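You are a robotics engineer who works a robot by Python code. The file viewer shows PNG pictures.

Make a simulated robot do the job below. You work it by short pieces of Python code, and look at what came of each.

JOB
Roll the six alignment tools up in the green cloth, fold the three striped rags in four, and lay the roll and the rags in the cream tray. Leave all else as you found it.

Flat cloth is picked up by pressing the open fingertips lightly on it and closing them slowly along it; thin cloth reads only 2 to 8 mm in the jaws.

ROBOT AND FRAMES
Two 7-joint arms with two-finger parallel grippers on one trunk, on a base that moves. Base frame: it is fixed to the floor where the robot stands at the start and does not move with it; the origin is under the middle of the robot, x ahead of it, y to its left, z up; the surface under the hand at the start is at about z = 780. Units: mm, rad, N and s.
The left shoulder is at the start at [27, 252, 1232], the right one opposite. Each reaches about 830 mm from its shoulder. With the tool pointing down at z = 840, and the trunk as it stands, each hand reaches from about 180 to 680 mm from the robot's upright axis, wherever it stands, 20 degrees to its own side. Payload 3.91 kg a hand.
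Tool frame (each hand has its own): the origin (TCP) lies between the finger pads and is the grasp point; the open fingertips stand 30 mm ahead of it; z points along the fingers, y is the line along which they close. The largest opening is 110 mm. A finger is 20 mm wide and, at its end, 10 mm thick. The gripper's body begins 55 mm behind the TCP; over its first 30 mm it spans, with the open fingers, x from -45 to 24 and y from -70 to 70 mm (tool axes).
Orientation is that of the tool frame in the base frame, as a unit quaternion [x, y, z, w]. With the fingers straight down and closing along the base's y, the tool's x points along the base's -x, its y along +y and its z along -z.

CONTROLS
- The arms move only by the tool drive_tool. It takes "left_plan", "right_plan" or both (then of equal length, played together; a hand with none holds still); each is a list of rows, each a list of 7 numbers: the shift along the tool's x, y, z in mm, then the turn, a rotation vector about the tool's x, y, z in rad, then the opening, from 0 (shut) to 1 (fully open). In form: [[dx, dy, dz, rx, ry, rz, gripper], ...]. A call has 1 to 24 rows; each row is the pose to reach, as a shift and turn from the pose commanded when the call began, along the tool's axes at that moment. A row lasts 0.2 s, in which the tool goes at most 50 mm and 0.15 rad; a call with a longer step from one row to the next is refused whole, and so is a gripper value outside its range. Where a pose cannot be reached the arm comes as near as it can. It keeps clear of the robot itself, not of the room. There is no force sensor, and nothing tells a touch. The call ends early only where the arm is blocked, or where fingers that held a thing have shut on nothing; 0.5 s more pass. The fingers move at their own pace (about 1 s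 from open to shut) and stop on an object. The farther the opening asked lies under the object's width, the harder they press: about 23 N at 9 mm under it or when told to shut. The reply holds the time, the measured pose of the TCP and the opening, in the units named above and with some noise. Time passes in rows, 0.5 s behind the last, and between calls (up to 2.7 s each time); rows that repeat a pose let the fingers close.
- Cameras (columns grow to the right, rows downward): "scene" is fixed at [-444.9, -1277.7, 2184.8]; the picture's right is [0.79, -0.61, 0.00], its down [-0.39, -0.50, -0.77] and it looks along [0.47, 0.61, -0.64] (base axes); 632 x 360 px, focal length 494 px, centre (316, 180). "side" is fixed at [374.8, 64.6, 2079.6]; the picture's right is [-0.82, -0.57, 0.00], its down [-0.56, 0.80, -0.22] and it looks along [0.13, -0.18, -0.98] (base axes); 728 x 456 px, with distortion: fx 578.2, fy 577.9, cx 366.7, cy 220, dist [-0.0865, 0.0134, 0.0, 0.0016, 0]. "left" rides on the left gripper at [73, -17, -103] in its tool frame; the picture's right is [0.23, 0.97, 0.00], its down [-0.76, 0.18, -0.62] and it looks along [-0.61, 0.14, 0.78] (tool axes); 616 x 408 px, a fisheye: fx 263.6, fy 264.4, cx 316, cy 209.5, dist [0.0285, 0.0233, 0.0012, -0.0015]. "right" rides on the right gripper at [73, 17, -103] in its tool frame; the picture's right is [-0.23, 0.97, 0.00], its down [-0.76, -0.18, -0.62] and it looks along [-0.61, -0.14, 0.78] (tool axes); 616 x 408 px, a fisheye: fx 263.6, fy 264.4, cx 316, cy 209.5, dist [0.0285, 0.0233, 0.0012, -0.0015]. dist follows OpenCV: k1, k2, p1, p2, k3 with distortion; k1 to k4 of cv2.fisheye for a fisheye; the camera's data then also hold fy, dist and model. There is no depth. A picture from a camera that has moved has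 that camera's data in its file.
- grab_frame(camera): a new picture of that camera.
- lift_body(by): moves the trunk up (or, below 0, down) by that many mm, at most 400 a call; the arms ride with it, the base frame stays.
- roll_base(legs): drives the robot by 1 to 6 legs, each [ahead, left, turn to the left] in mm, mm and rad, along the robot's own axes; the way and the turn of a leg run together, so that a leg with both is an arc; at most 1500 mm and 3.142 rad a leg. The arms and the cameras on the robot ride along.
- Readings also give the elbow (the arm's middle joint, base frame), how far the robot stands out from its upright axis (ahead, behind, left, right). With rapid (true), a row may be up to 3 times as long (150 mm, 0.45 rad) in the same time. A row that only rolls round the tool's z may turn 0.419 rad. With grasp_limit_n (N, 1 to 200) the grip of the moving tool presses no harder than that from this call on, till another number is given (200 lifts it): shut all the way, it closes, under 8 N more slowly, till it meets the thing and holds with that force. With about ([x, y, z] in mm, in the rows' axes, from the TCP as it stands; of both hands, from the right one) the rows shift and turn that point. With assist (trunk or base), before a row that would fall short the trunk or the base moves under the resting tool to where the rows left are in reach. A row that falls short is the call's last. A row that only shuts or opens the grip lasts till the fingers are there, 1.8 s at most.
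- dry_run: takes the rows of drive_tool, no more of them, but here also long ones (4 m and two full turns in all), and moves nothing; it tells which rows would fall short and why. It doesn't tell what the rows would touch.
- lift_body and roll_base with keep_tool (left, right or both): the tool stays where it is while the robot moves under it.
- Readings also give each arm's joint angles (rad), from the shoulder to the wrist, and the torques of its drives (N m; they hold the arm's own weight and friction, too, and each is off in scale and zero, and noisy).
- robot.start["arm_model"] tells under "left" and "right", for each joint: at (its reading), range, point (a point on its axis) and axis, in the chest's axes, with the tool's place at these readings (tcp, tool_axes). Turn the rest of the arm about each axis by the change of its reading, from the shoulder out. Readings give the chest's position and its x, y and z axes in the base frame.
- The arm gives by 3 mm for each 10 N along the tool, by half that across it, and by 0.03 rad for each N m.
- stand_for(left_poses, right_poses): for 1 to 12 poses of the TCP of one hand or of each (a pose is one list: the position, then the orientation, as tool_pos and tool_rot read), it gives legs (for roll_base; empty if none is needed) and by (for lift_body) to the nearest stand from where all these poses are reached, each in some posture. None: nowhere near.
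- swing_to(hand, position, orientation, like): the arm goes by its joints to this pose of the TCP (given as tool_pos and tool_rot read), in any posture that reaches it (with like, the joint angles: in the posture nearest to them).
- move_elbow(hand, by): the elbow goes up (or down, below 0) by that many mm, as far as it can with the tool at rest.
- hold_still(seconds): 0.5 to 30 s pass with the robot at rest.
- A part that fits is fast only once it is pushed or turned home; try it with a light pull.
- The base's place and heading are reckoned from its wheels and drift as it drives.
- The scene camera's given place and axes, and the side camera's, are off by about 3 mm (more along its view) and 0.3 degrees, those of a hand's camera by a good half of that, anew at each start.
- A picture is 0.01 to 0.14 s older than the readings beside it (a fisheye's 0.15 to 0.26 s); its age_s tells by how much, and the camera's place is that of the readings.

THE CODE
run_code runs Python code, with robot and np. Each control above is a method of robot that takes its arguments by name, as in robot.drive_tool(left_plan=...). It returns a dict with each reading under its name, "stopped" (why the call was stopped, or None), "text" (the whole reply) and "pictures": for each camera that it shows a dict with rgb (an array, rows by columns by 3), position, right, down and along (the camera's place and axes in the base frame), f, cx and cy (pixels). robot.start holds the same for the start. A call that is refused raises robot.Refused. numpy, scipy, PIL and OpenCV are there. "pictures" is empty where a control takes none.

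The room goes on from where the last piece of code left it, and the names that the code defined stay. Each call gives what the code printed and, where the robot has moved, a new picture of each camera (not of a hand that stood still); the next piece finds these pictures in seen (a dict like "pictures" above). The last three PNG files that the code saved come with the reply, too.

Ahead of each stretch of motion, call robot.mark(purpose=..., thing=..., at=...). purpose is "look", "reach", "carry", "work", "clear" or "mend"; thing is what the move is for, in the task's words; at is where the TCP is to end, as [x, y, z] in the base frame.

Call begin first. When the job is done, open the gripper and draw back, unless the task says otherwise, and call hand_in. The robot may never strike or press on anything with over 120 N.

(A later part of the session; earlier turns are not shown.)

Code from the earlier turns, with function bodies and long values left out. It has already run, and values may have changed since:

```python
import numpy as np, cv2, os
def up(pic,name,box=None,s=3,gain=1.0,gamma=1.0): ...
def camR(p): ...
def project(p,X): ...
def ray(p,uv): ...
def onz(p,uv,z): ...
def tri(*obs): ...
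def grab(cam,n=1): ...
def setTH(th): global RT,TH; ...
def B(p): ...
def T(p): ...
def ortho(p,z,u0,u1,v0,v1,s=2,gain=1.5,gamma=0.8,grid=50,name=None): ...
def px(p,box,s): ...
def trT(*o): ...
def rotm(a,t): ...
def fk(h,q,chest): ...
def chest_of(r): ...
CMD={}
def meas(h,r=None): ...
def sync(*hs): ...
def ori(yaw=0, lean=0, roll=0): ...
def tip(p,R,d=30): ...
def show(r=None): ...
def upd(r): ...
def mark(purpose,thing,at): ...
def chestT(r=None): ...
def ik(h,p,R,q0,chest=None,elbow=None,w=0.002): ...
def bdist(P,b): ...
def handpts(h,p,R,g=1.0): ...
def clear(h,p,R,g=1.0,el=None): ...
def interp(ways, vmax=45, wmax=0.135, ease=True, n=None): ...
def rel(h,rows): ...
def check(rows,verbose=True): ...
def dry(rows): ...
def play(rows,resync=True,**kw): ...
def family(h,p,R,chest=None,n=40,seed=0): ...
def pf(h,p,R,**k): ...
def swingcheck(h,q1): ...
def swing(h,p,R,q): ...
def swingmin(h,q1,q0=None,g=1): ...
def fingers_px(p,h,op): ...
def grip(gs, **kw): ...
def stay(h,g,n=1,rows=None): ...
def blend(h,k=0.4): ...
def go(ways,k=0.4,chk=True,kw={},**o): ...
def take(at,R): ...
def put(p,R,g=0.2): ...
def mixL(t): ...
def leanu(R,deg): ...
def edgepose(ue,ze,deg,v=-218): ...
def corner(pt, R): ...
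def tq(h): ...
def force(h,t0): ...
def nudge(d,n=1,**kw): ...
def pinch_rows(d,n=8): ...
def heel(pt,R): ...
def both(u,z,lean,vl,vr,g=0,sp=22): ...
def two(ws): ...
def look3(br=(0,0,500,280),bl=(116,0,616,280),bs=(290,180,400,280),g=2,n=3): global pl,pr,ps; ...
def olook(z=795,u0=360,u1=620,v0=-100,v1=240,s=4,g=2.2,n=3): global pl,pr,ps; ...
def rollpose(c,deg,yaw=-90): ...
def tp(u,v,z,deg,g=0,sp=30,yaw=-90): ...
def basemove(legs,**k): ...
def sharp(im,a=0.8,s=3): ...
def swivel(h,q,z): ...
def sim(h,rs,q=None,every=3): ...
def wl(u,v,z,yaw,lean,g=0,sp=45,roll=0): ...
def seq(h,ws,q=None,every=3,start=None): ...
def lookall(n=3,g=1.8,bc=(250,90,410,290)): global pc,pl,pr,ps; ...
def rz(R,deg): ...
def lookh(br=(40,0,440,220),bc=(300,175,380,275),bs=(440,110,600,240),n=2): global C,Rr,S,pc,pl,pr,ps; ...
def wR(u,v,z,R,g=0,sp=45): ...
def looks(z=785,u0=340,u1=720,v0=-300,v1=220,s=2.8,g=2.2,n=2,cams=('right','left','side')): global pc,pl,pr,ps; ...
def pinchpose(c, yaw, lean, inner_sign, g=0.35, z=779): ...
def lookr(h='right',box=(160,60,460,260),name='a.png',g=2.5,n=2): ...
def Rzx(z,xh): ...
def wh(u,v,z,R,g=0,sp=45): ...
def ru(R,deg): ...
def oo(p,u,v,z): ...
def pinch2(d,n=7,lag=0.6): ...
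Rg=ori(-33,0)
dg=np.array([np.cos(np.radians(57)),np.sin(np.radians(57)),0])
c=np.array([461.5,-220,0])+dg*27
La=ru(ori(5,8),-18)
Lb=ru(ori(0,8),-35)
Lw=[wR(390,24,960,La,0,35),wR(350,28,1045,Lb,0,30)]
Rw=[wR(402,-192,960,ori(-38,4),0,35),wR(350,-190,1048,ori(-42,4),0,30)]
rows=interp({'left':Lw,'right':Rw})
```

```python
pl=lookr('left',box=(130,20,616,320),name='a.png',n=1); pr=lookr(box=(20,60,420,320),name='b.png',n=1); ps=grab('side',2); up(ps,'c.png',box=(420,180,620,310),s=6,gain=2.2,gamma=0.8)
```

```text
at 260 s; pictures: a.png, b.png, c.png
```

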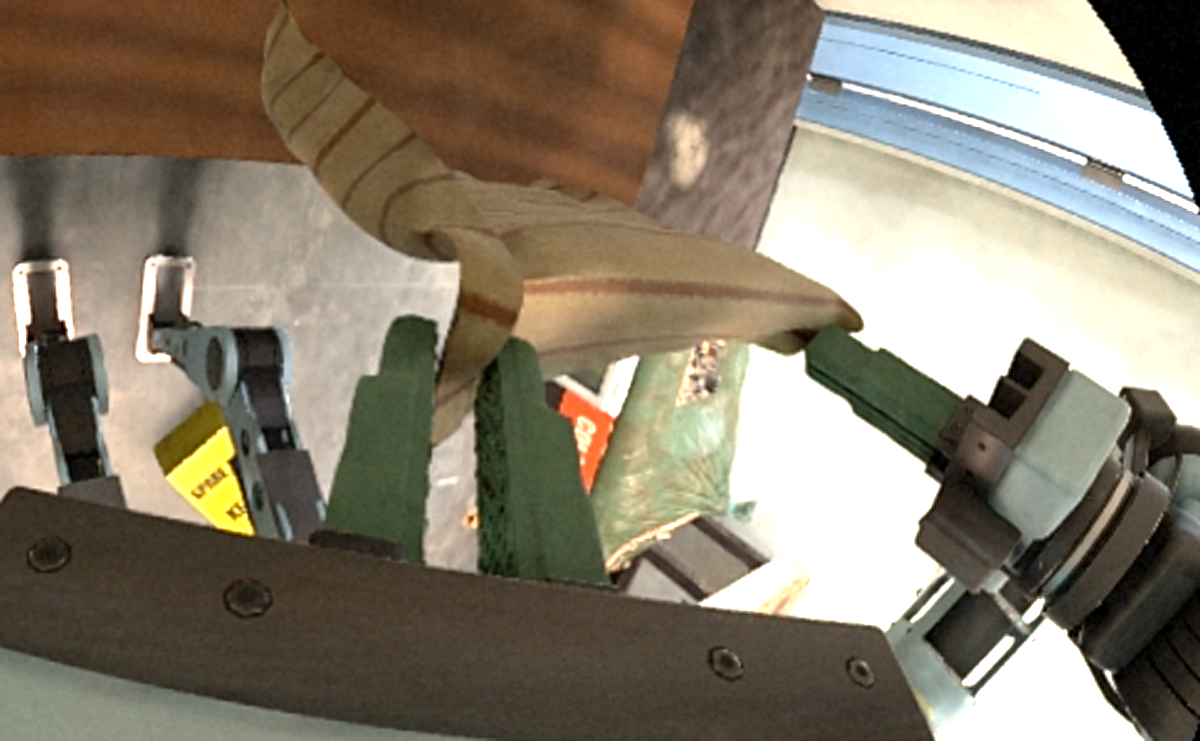

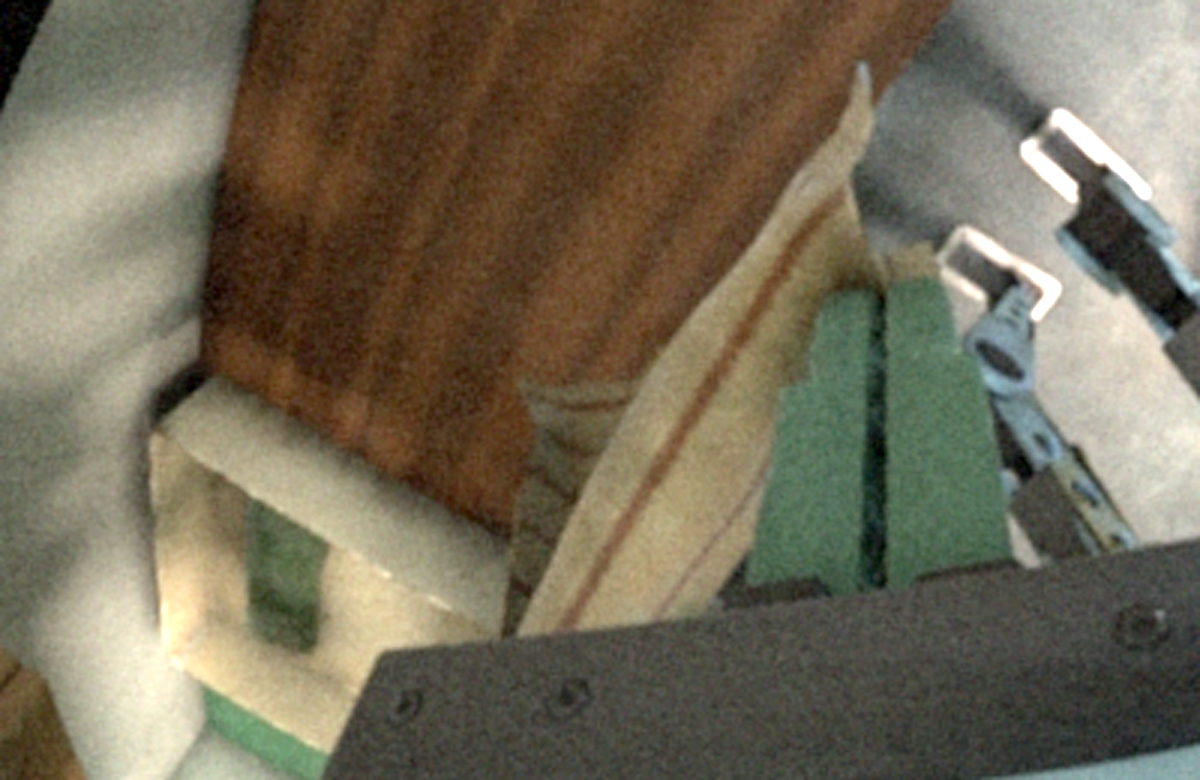

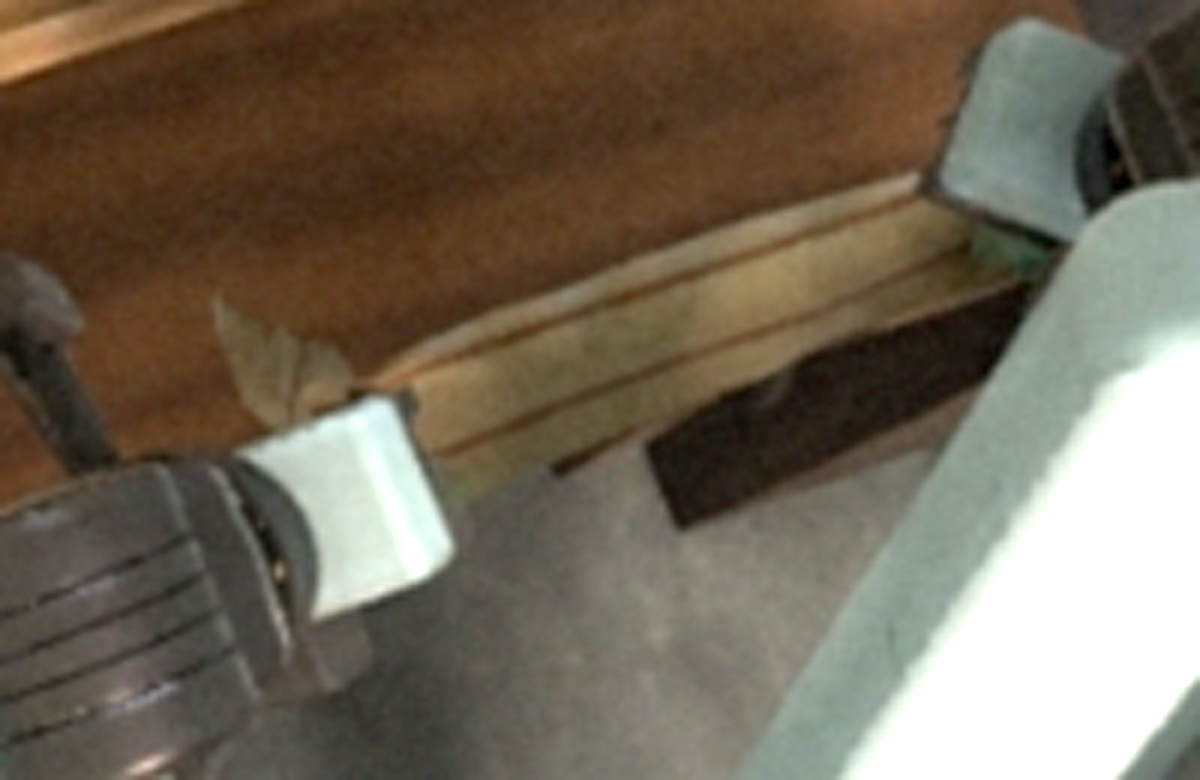

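```python
Rr=px(pr,(20,60,420,320),3); S=px(ps,(420,180,620,310),6); L=px(pl,(130,20,616,320),1200/486)
print('A',trT(Rr(522,380),S(215,298)),trT(Rr(522,380),S(215,298),L(283,0)))
print('flare bottom',trT(S(240,395),L(265,95)))
show()
for u,z,ru_,yl in [(290,930,-35,0),(300,930,-45,0),(300,900,-45,-20),(280,900,-35,-20)]:
    Lb2=ru(ori(yl,0),ru_)
    Lw=[wR(u+10,10,1000,Lb2,0,30),wR(u,0,z,Lb2,0,30)]; Rw=[wR(u+20,-207,1000,ori(-42,0),0,30),wR(u+15,-217,z,ori(-42,0),0,30)]
    rows=interp({'left':Lw,'right':Rw}); print(u,z,ru_); check(rows); dry(rows)
```

```text
A (array([441.6,  14.5, 864. ]), [[-2.1, -1.0], [0.5, 1.6]]) (array([441.3,  14.1, 864.5]), [[-2.0, -0.9], [0.7, 1.6], [-0.3, -0.4]])
flare bottom (array([401.5,  29.6, 910. ]), [[-0.5, 1.2], [2.3, -1.9]])
left tcp [ 344.9   44.7 1069.6] z [ 0.14 -0.57 -0.81] x [0.99 0.08 0.11] open 11.6 elbow [ 296.  415. 1063.] q [ 1.49  0.74 -0.8   2.45 -1.63  1.5   1.6 ]
right tcp [ 348.4 -188.  1078.6] z [ 0.05 -0.04 -1.  ] x [ 0.74 -0.67  0.07] open 1.8 elbow [ 329. -483. 1214.] q [ 2.13  0.67 -1.36  2.28 -1.34  1.77  2.36]
t 257.7 stopped None chest [  37.  -46. 1175.]
290 930 -35
left 6 rows ikerr 10.6 {} q [ 0.74  0.27 -0.49  2.49 -2.09  1.99  1.26] el [185. 279. 867.]
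right 6 rows ikerr 0.0 {} q [ 1.88  0.84 -1.53  2.49 -1.65  1.6   2.38] el [ 298. -526. 1142.]
left hand would fall short: row 3, 4, 5, 6 (row 3: joint 4 at its end (1 is at the shoulder); short by 10.0 mm and 0.0 rad; the last pose is in reach with the trunk moved by 50.0 mm; with assist the robot looks for a place from which the rows are in reach)
300 930 -45
left 6 rows ikerr 6.2 {'shelf': 59, 'lip': 59} q [ 0.56  0.16 -0.29  2.49 -2.08  1.96  1.05] el [133. 252. 845.]
right 6 rows ikerr 0.0 {} q [ 1.88  0.83 -1.53  2.46 -1.64  1.6   2.35] el [ 298. -525. 1142.]
every row is in reach
300 900 -45
left 8 rows ikerr 5.5 {'shelf': 58, 'lip': 57} q [ 0.48  0.22 -0.31  2.46 -2.13  1.85  0.61] el [108. 270. 843.]
right 8 rows ikerr 0.0 {} q [ 1.82  0.83 -1.58  2.44 -1.75  1.57  2.34] el [ 296. -525. 1126.]
every row is in reach
280 900 -35
left 8 rows ikerr 18.0 {} q [ 0.59  0.23 -0.47  2.49 -2.22  1.99  0.77] el [139. 267. 849.]
right 8 rows ikerr 5.7 {} q [ 2.71  0.4  -2.54  2.49 -1.57  0.69  2.48] el [ 304. -413. 1357.]
left hand would fall short: row 3, 4, 5, 6, 7, 8 (row 3: joint 4 at its end (1 is at the shoulder); short by 14.0 mm and 0.07 rad; the last pose is in reach with the trunk moved by 50.0 mm; with assist the robot looks for a place from which the rows are in reach)
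at 260 s; pictures: scene, side
```

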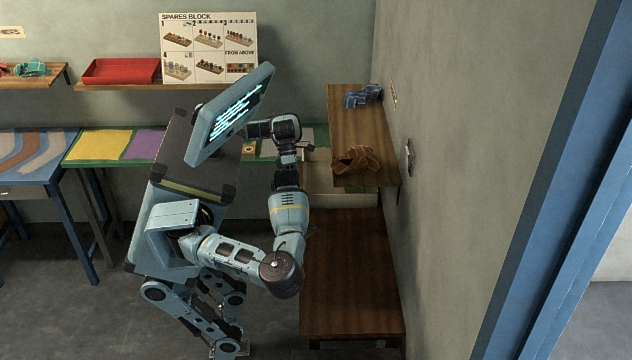

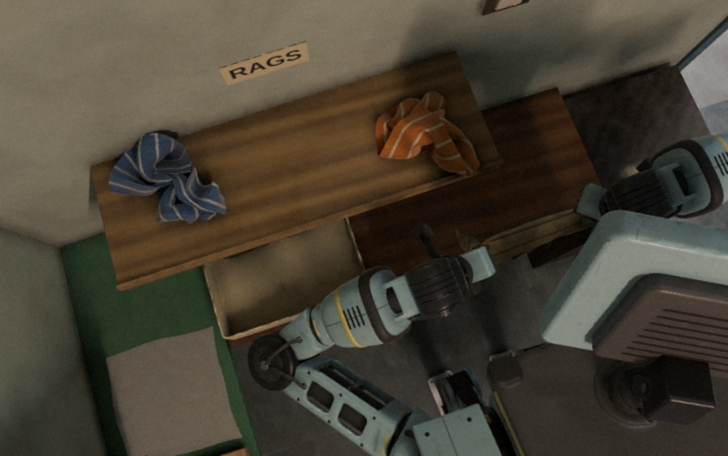

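```python
Lb2=ru(ori(55,0),-40)
Lw=[wR(335,14,1020,Lb2,0,30)]; Rw=[wR(337,-204,1022,ori(-42,0),0,30)]
rows=interp({'left':Lw,'right':Rw}); dry(rows)
mark('work','straighten hanging beige striped rag',Lw[-1][0])
go({'left':Lw,'right':Rw})
```

```text
every row is in reach
left 9 rows ikerr 0.0 {'shelf': 56, 'lip': 55} q [ 1.36  0.75 -0.79  2.42 -1.59  1.41  2.45] el [ 279.  416. 1033.]
right 9 rows ikerr 0.0 {} q [ 2.06  0.76 -1.37  2.34 -1.36  1.71  2.32] el [ 314. -508. 1193.]
left at [ 335.1   33.  1042.2] err [ 0.1 -0.3 -0.8] ang 0.004 open 3.0 el [ 279.  416. 1031.]
right at [ 337.2 -204.4 1051.9] err [ 0.2 -0.4 -0.1] ang 0.003 open 1.8 el [ 314. -507. 1192.]
at 263 s; pictures: scene, right, left, side
```

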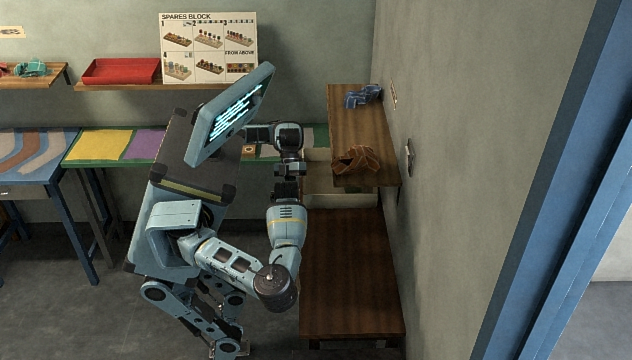

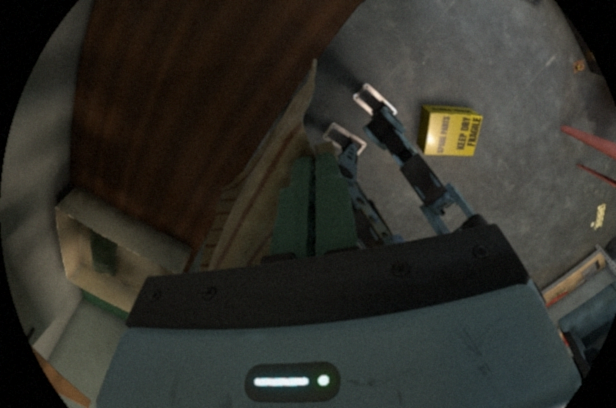

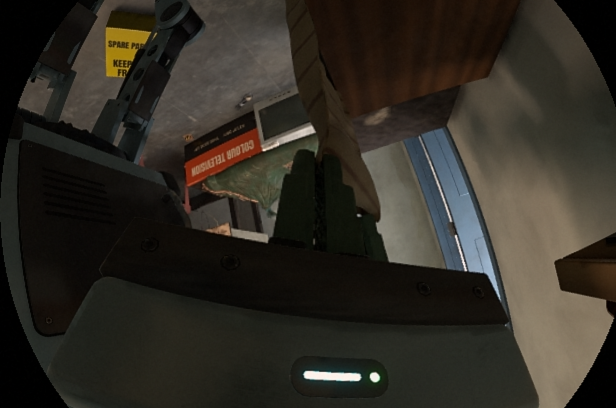

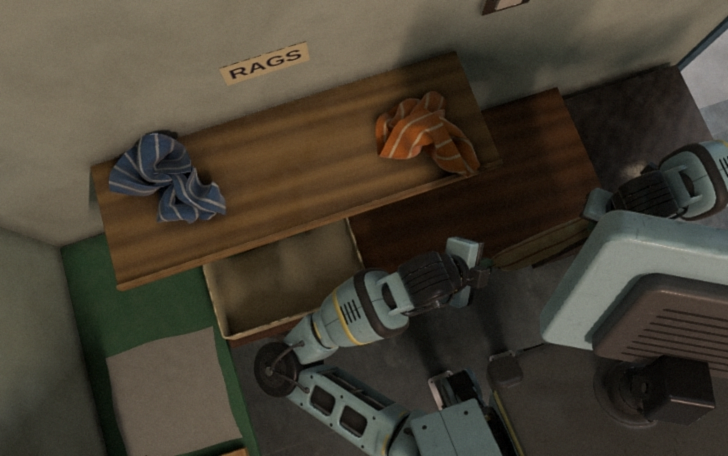

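```python
pl=lookr('left',box=(100,0,616,320),name='a.png',n=1); pr=lookr(box=(20,60,420,320),name='b.png',n=1); ps=grab('side',2); up(ps,'c.png',box=(420,180,620,310),s=6,gain=2.2,gamma=0.8)
```

```text
at 265 s; pictures: a.png, b.png, c.png
```

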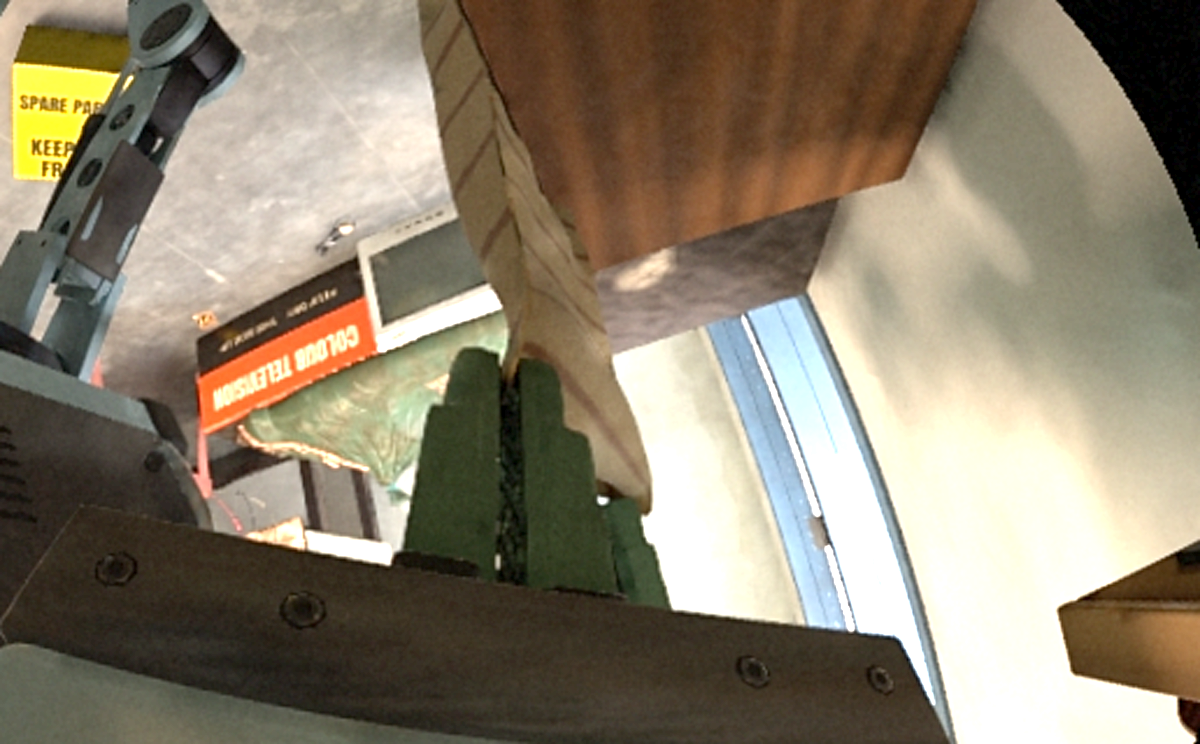

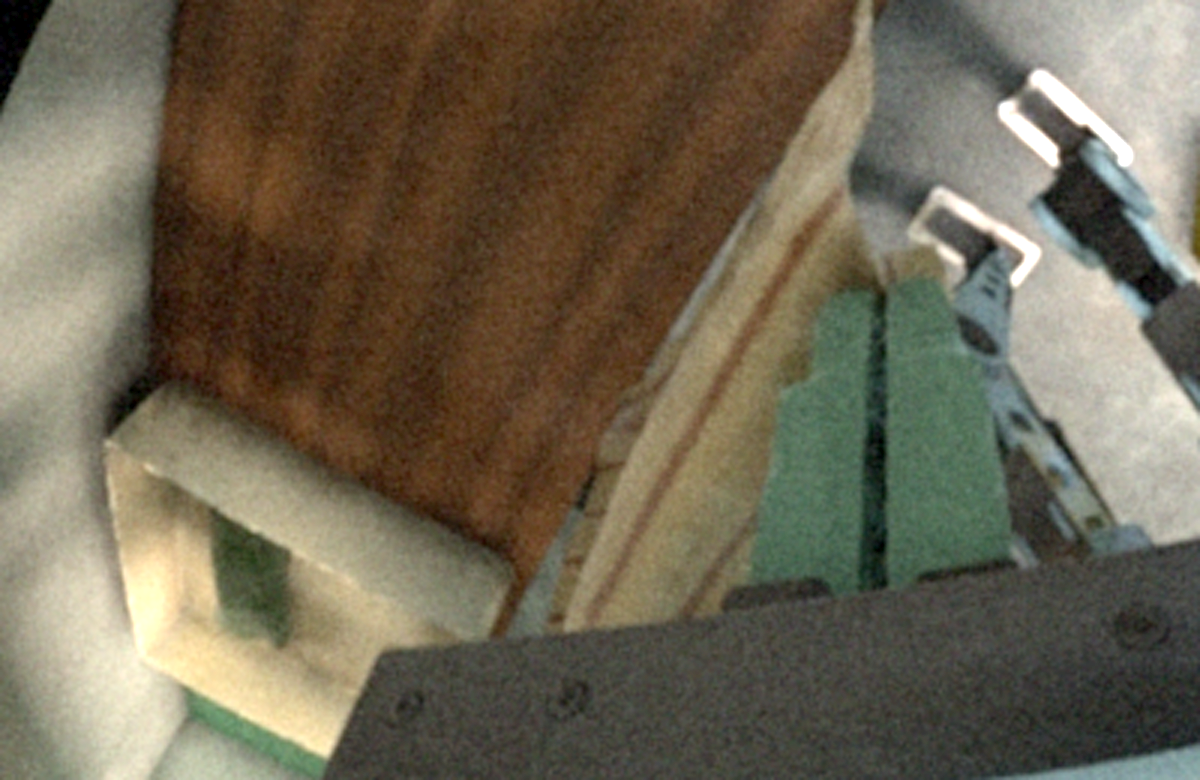

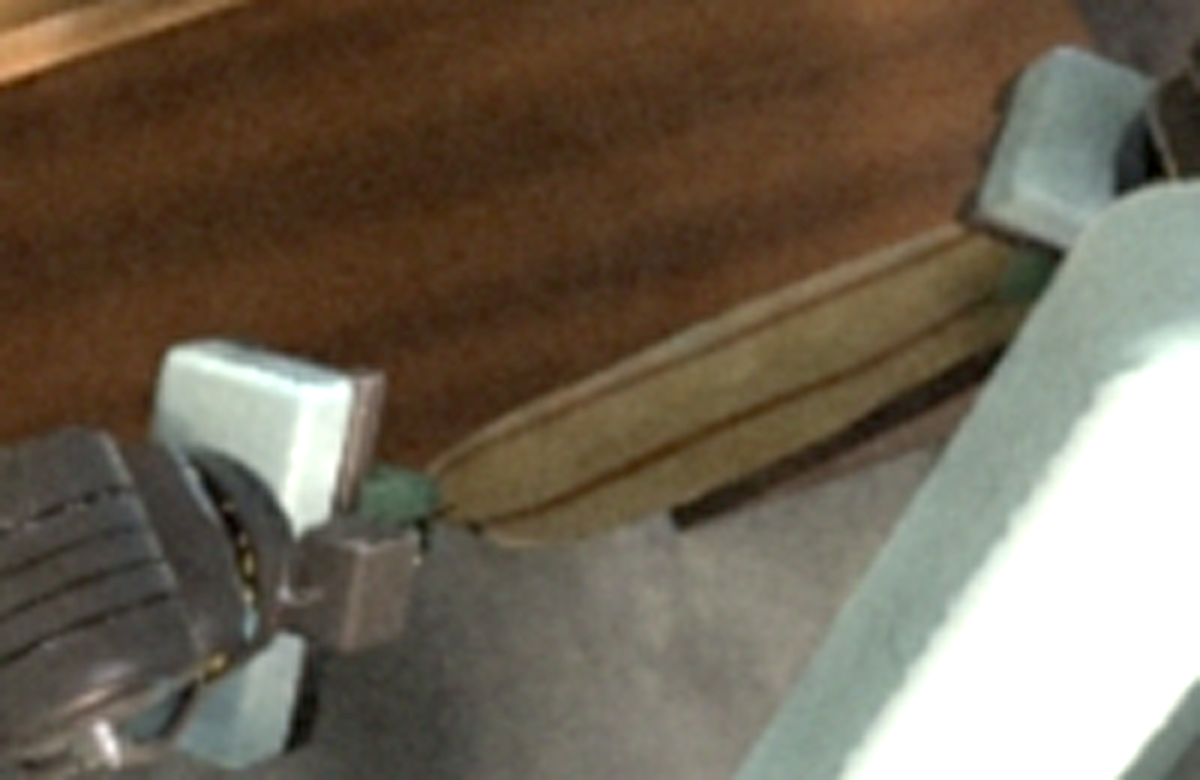

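```python
Rv=ori(-42,0)
Lw=[wR(318,22,990,Lb2,0,30),wR(318,48,915,Lb2,0,35),wR(378,3,885,Lb2,0,25),wR(455,-8,865,Lb2,0,30),wR(595,-8,842,leanu(ru(ori(50,0),-36),12),0,35)]
Rw=[wR(320,-196,994,Rv,0,30),wR(320,-170,919,Rv,0,35),wR(378,-215,888,Rv,0,25),wR(455,-226,867,Rv,0,30),wR(595,-226,844,leanu(Rv,8),0,35)]
rows=interp({'left':Lw,'right':Rw}); dry(rows)
mark('work','draw beige striped rag flat onto the table',Lw[-1][0])
go({'left':Lw,'right':Rw})
looks(z=781,u0=340,u1=680,v0=-300,v1=120,s=3,cams=('side','left','right'))
```

```text
every row is in reach
left 15 rows ikerr 0.0 {'shelf': 31, 'lip': 31, 'tips': 54} q [ 1.34  0.41 -0.99  1.39 -1.86  1.15  1.51] el [319. 315. 991.]
right 15 rows ikerr 0.0 {} q [ 1.8   0.54 -1.6   1.42 -1.82  1.34  1.64] el [ 350. -443. 1111.]
left at [590.    9.9 866.3] err [0.  0.2 0.6] ang 0.007 open 3.0 el [318. 314. 989.]
right at [ 590.4 -226.1  872.7] err [-0.5 -0.1 -1. ] ang 0.005 open 1.8 el [ 350. -443. 1107.]
at 269 s; pictures: scene, right, left, side, a.png, b.png, c.png
```

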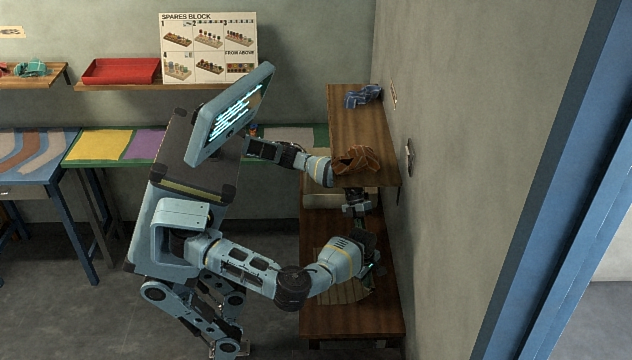

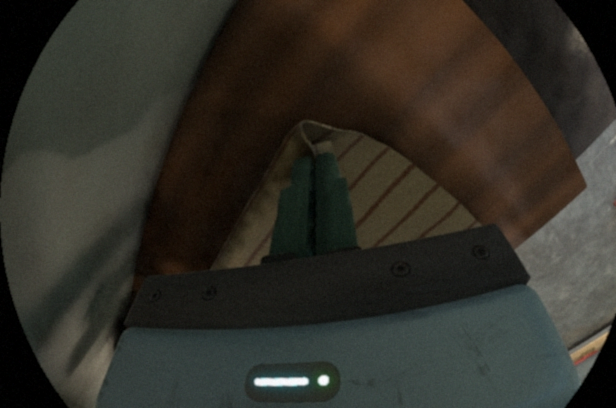

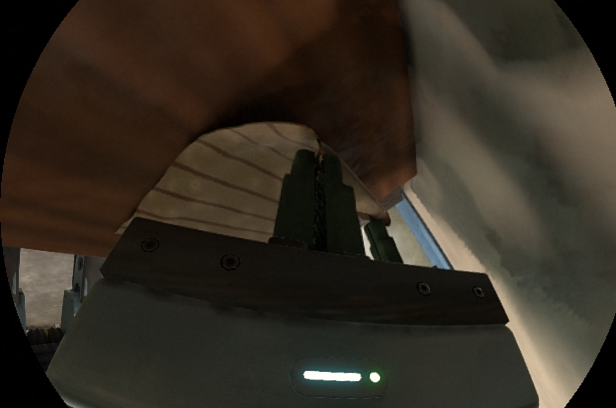

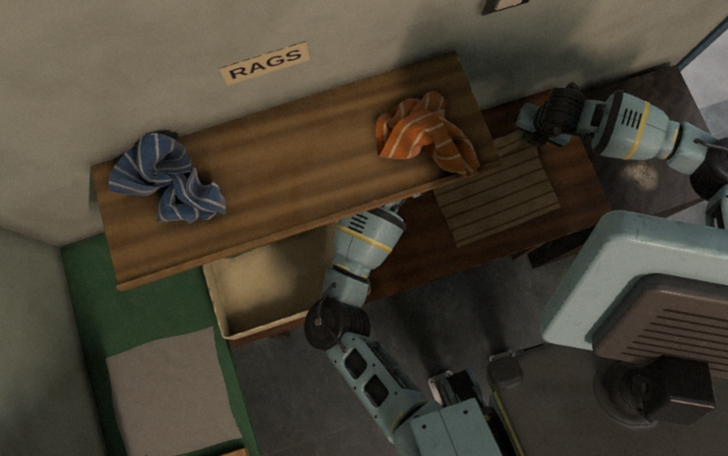

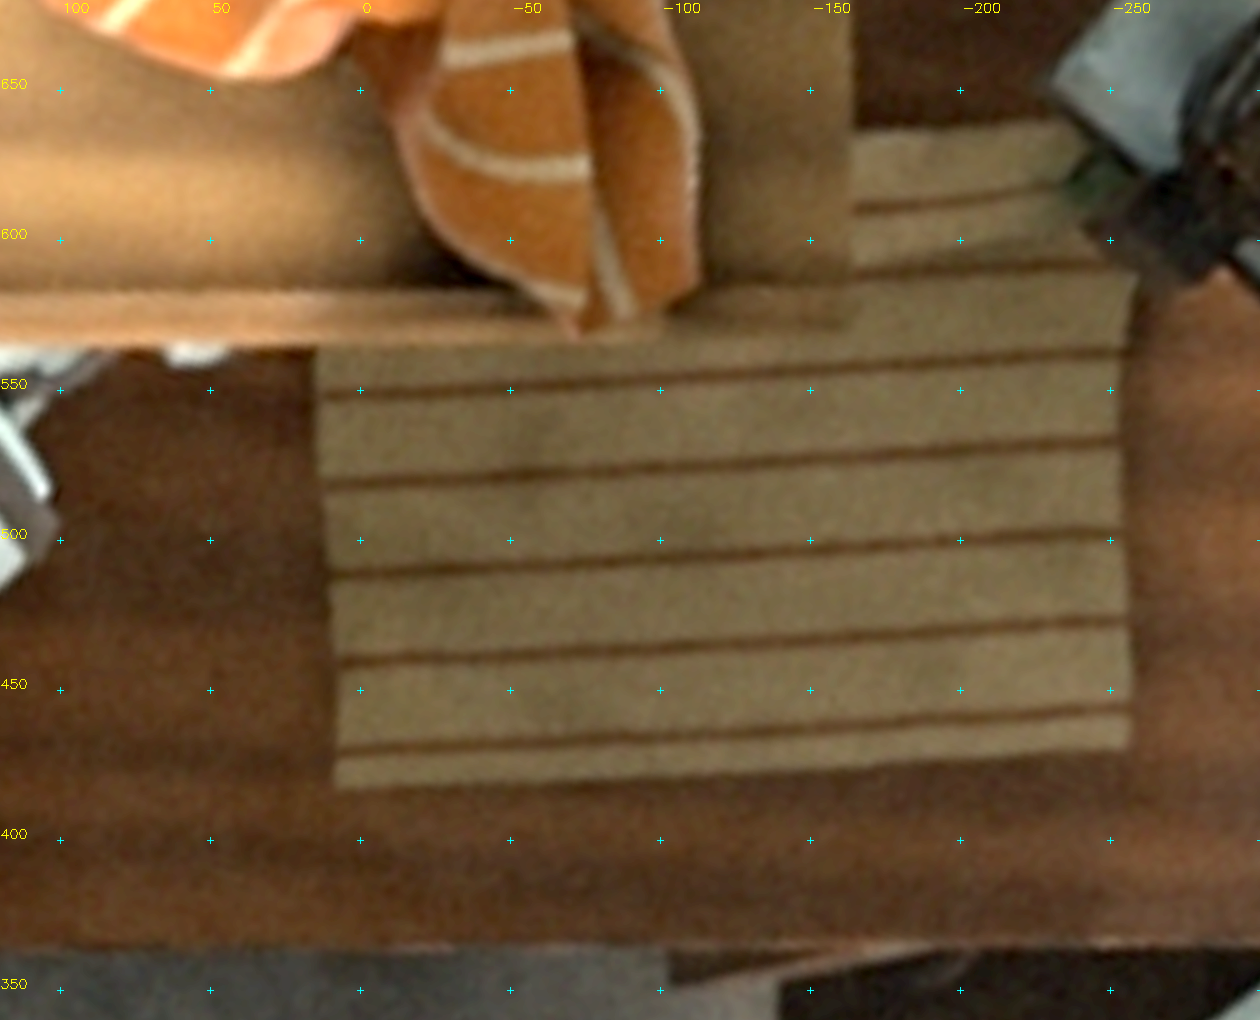

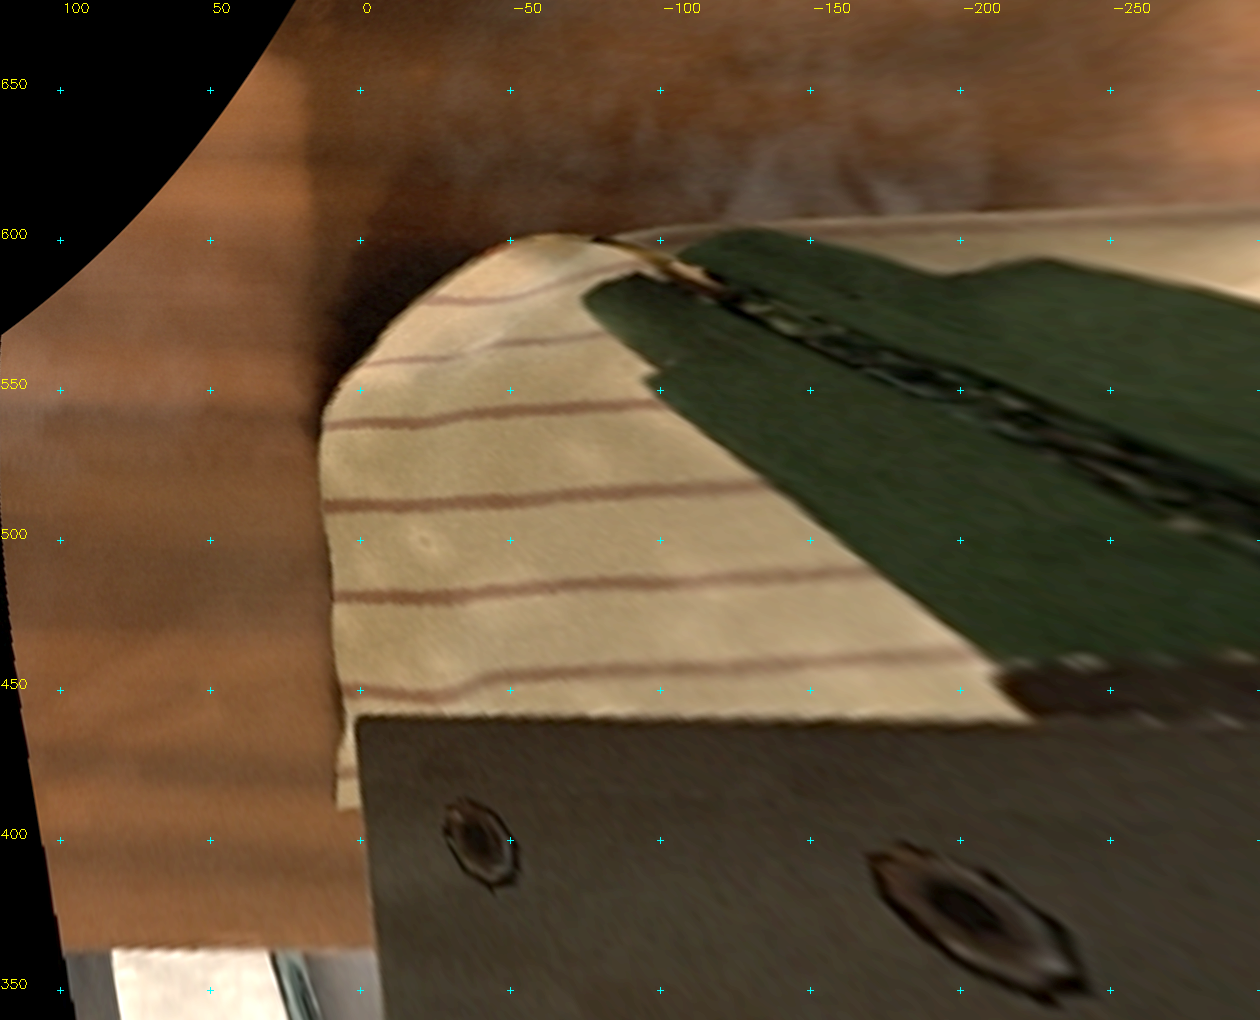

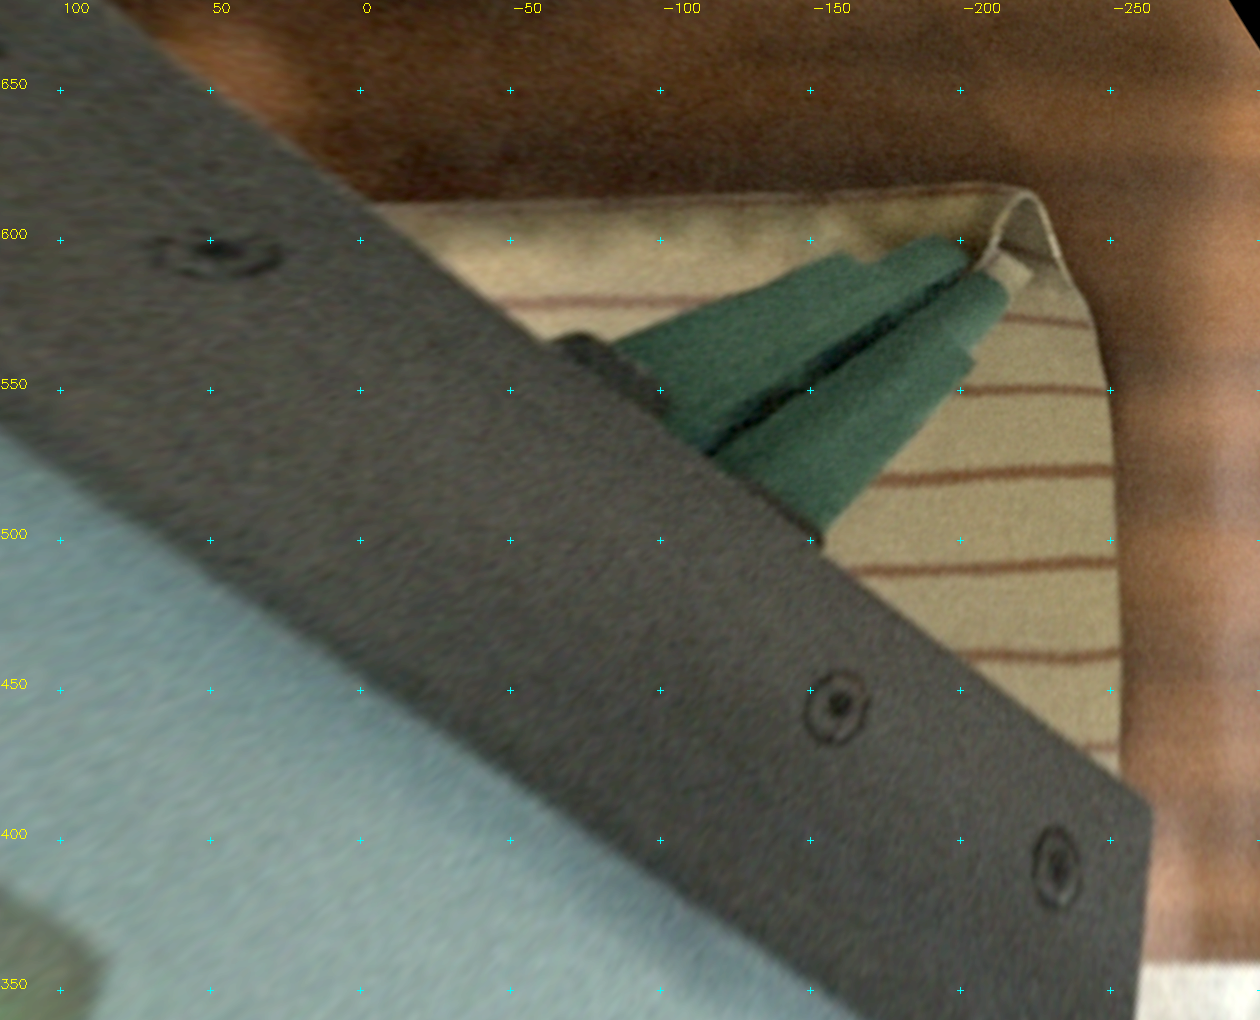

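```python
RLf=ru(ori(5,8),-30); RRf=leanu(ori(-43,0),6)
Lw=[wR(525,-7,858,leanu(ru(ori(32,0),-34),11),0,30),wR(458,-7,830,leanu(ru(ori(14,0),-32),9),0,25),wR(431,-7,794,RLf,0,15)]
Rw=[wR(535,-224,858,leanu(Rv,8),0,30),wR(475,-223,828,leanu(Rv,7),0,25),wR(450,-223,792,RRf,0,15)]
mark('work','fold beige striped rag in half',Lw[-1][0])
go({'left':Lw,'right':Rw})
looks(z=784,u0=350,u1=600,v0=-300,v1=60,s=3.8,cams=('side','left','right'))
```

```text
left 10 rows ikerr 0.0 {'shelf': 23, 'table': 49, 'lip': 23, 'tips': 8} q [ 1.18  0.62 -1.18  1.97 -2.15  1.16  1.3 ] el [264. 376. 967.]
right 10 rows ikerr 0.0 {'tips': 11} q [ 1.67  0.73 -1.67  1.94 -2.01  1.34  2.03] el [ 307. -499. 1081.]
left at [427.    7.  820.6] err [ 0.2 -0.5  0.7] ang 0.003 open 3.1 el [265. 376. 968.]
right at [ 446.6 -222.7  821.9] err [-0.3  0.3  0.1] ang 0.001 open 1.8 el [ 309. -498. 1084.]
at 272 s; pictures: scene, right, left, side, a.png, b.png, c.png
```

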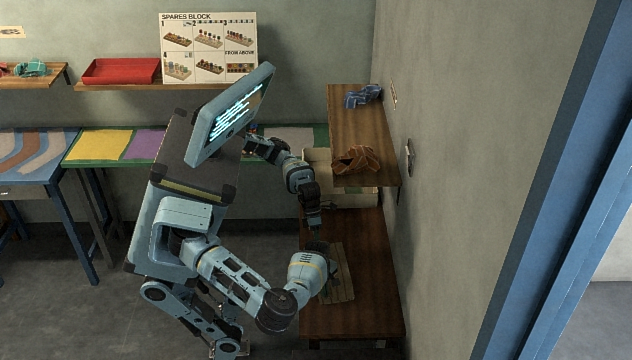

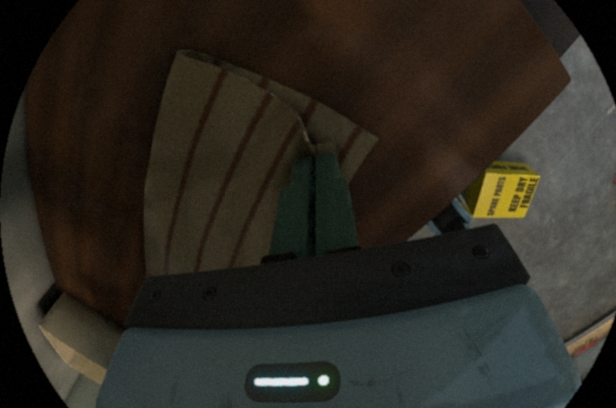

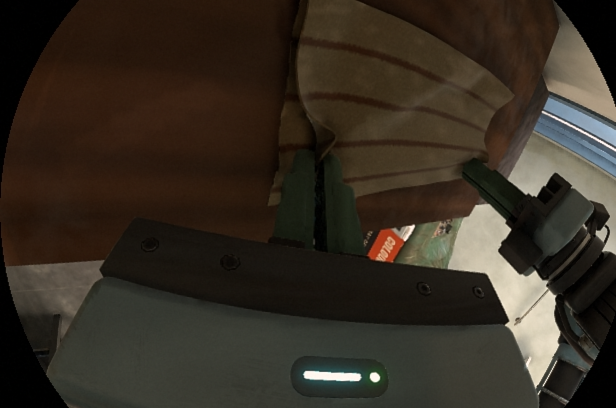

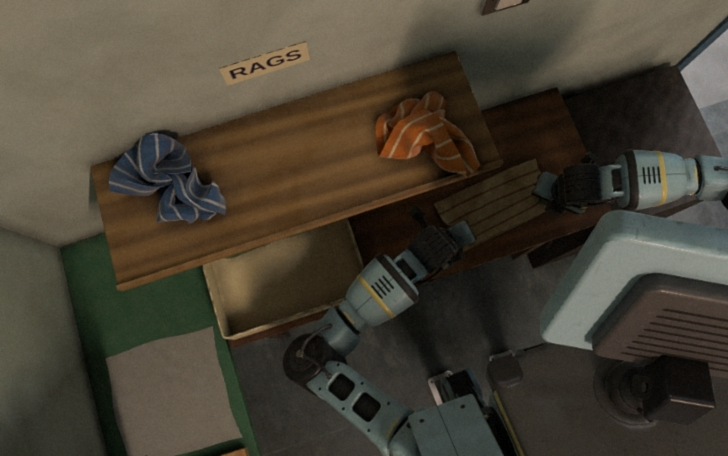

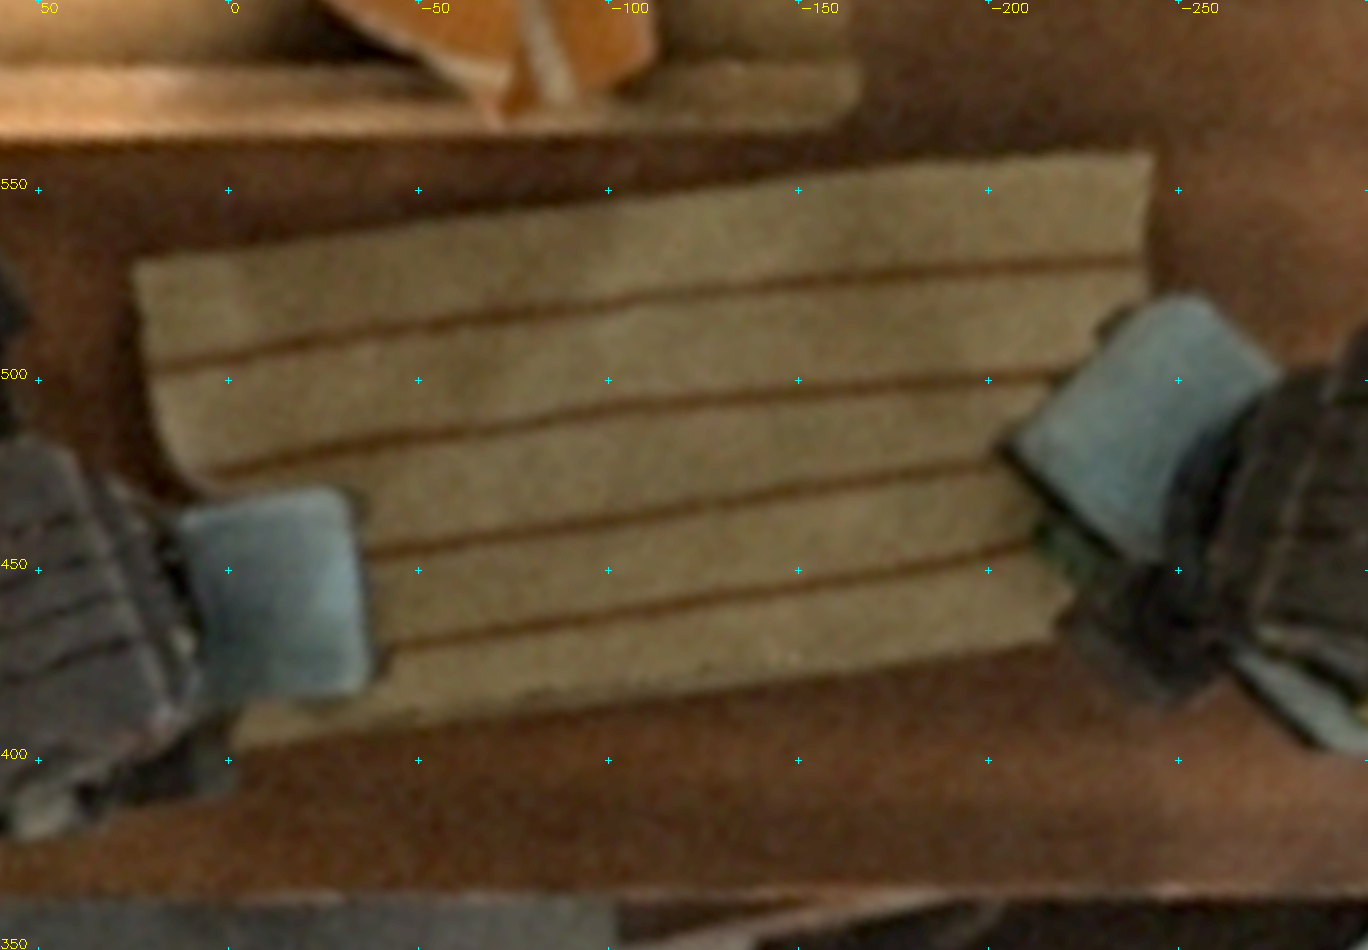

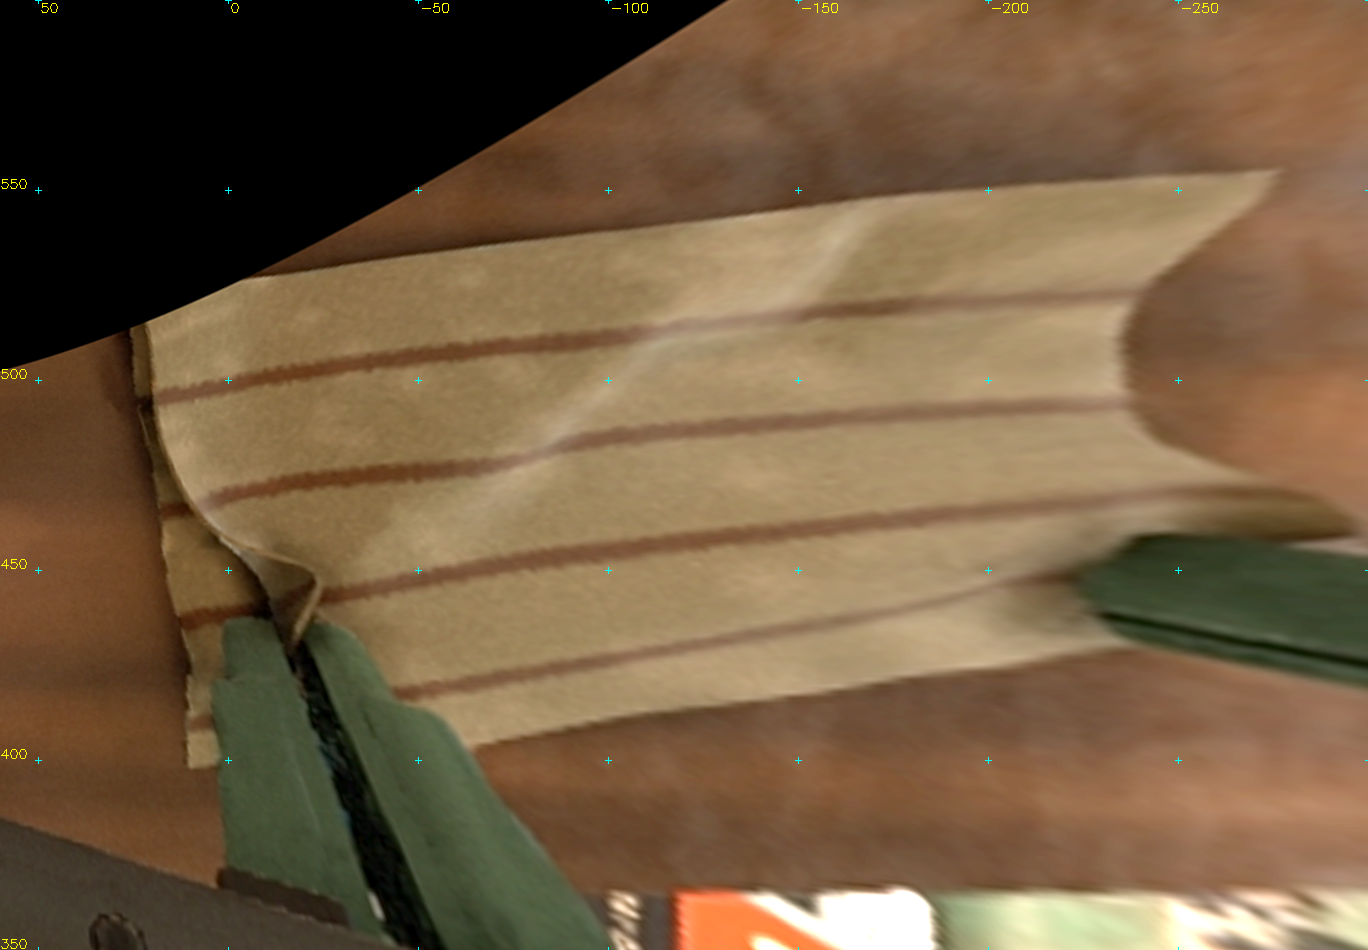

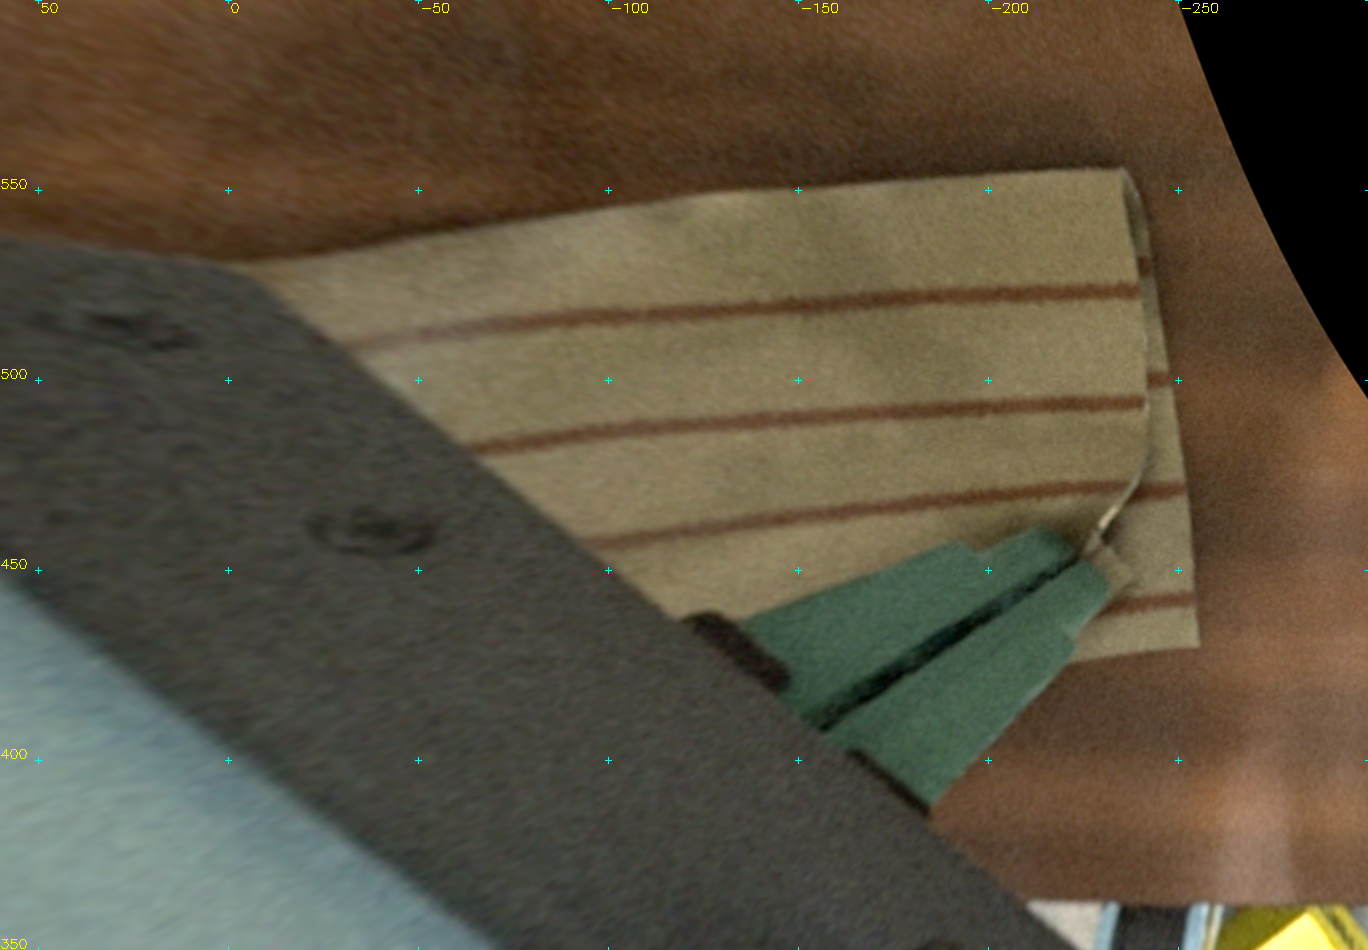

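```python
def release(hs,g=0.28,n=4,up_=40,back=(0,0,0)):
    # hs: {hand: sign of the tool y along which the hand shifts, so that the other finger stays}
    rows={}
    for h,s in hs.items():
        p,R=CMD[h]; d=s*R[:,1]*55*g; d[2]=max(d[2],0)
        rs=[(p+d*np.clip((i+0.4)/n,0,1),R,g*(i+1)/n) for i in range(n)]+[(p+d,R,g)]
        for f in (0.15,0.5,0.85,1): rs.append((p+d+f*(np.array([0,0,up_])+np.array(back)),R,g))
        rows[h]=rs
    return rows
print(CMD['left'][1][:,1],CMD['right'][1][:,1])
rows=release({'left':-1,'right':1},up_=50); check(rows)
mark('clear','beige striped rag, folded in half',rows['left'][-1][0])
play(rows,resync=False)
looks(z=784,u0=350,u1=600,v0=-300,v1=60,s=3.8,cams=('side','left','right'))
```

```text
[ 0.08722614 -0.86313923  0.49737539] [-0.67835145 -0.7312776  -0.07122064]
left 9 rows ikerr 0.0 {'table': 49, 'tips': 1} q [ 1.25  0.67 -1.14  2.07 -2.06  1.24  1.35] el [272. 390. 990.]
right 9 rows ikerr 0.0 {'tips': 9} q [ 1.77  0.8  -1.65  2.06 -1.92  1.41  2.04] el [ 301. -517. 1109.]
left at [425.4  20.8 870.6] err [-0.2  0.1  0.4] ang 0.001 open 31.4 el [272. 390. 987.]
right at [ 436.2 -234.2  872.2] err [-0.1 -0.   0.3] ang 0.001 open 30.8 el [ 301. -516. 1110.]
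at 274 s; pictures: scene, right, left, side, a.png, b.png, c.png
```

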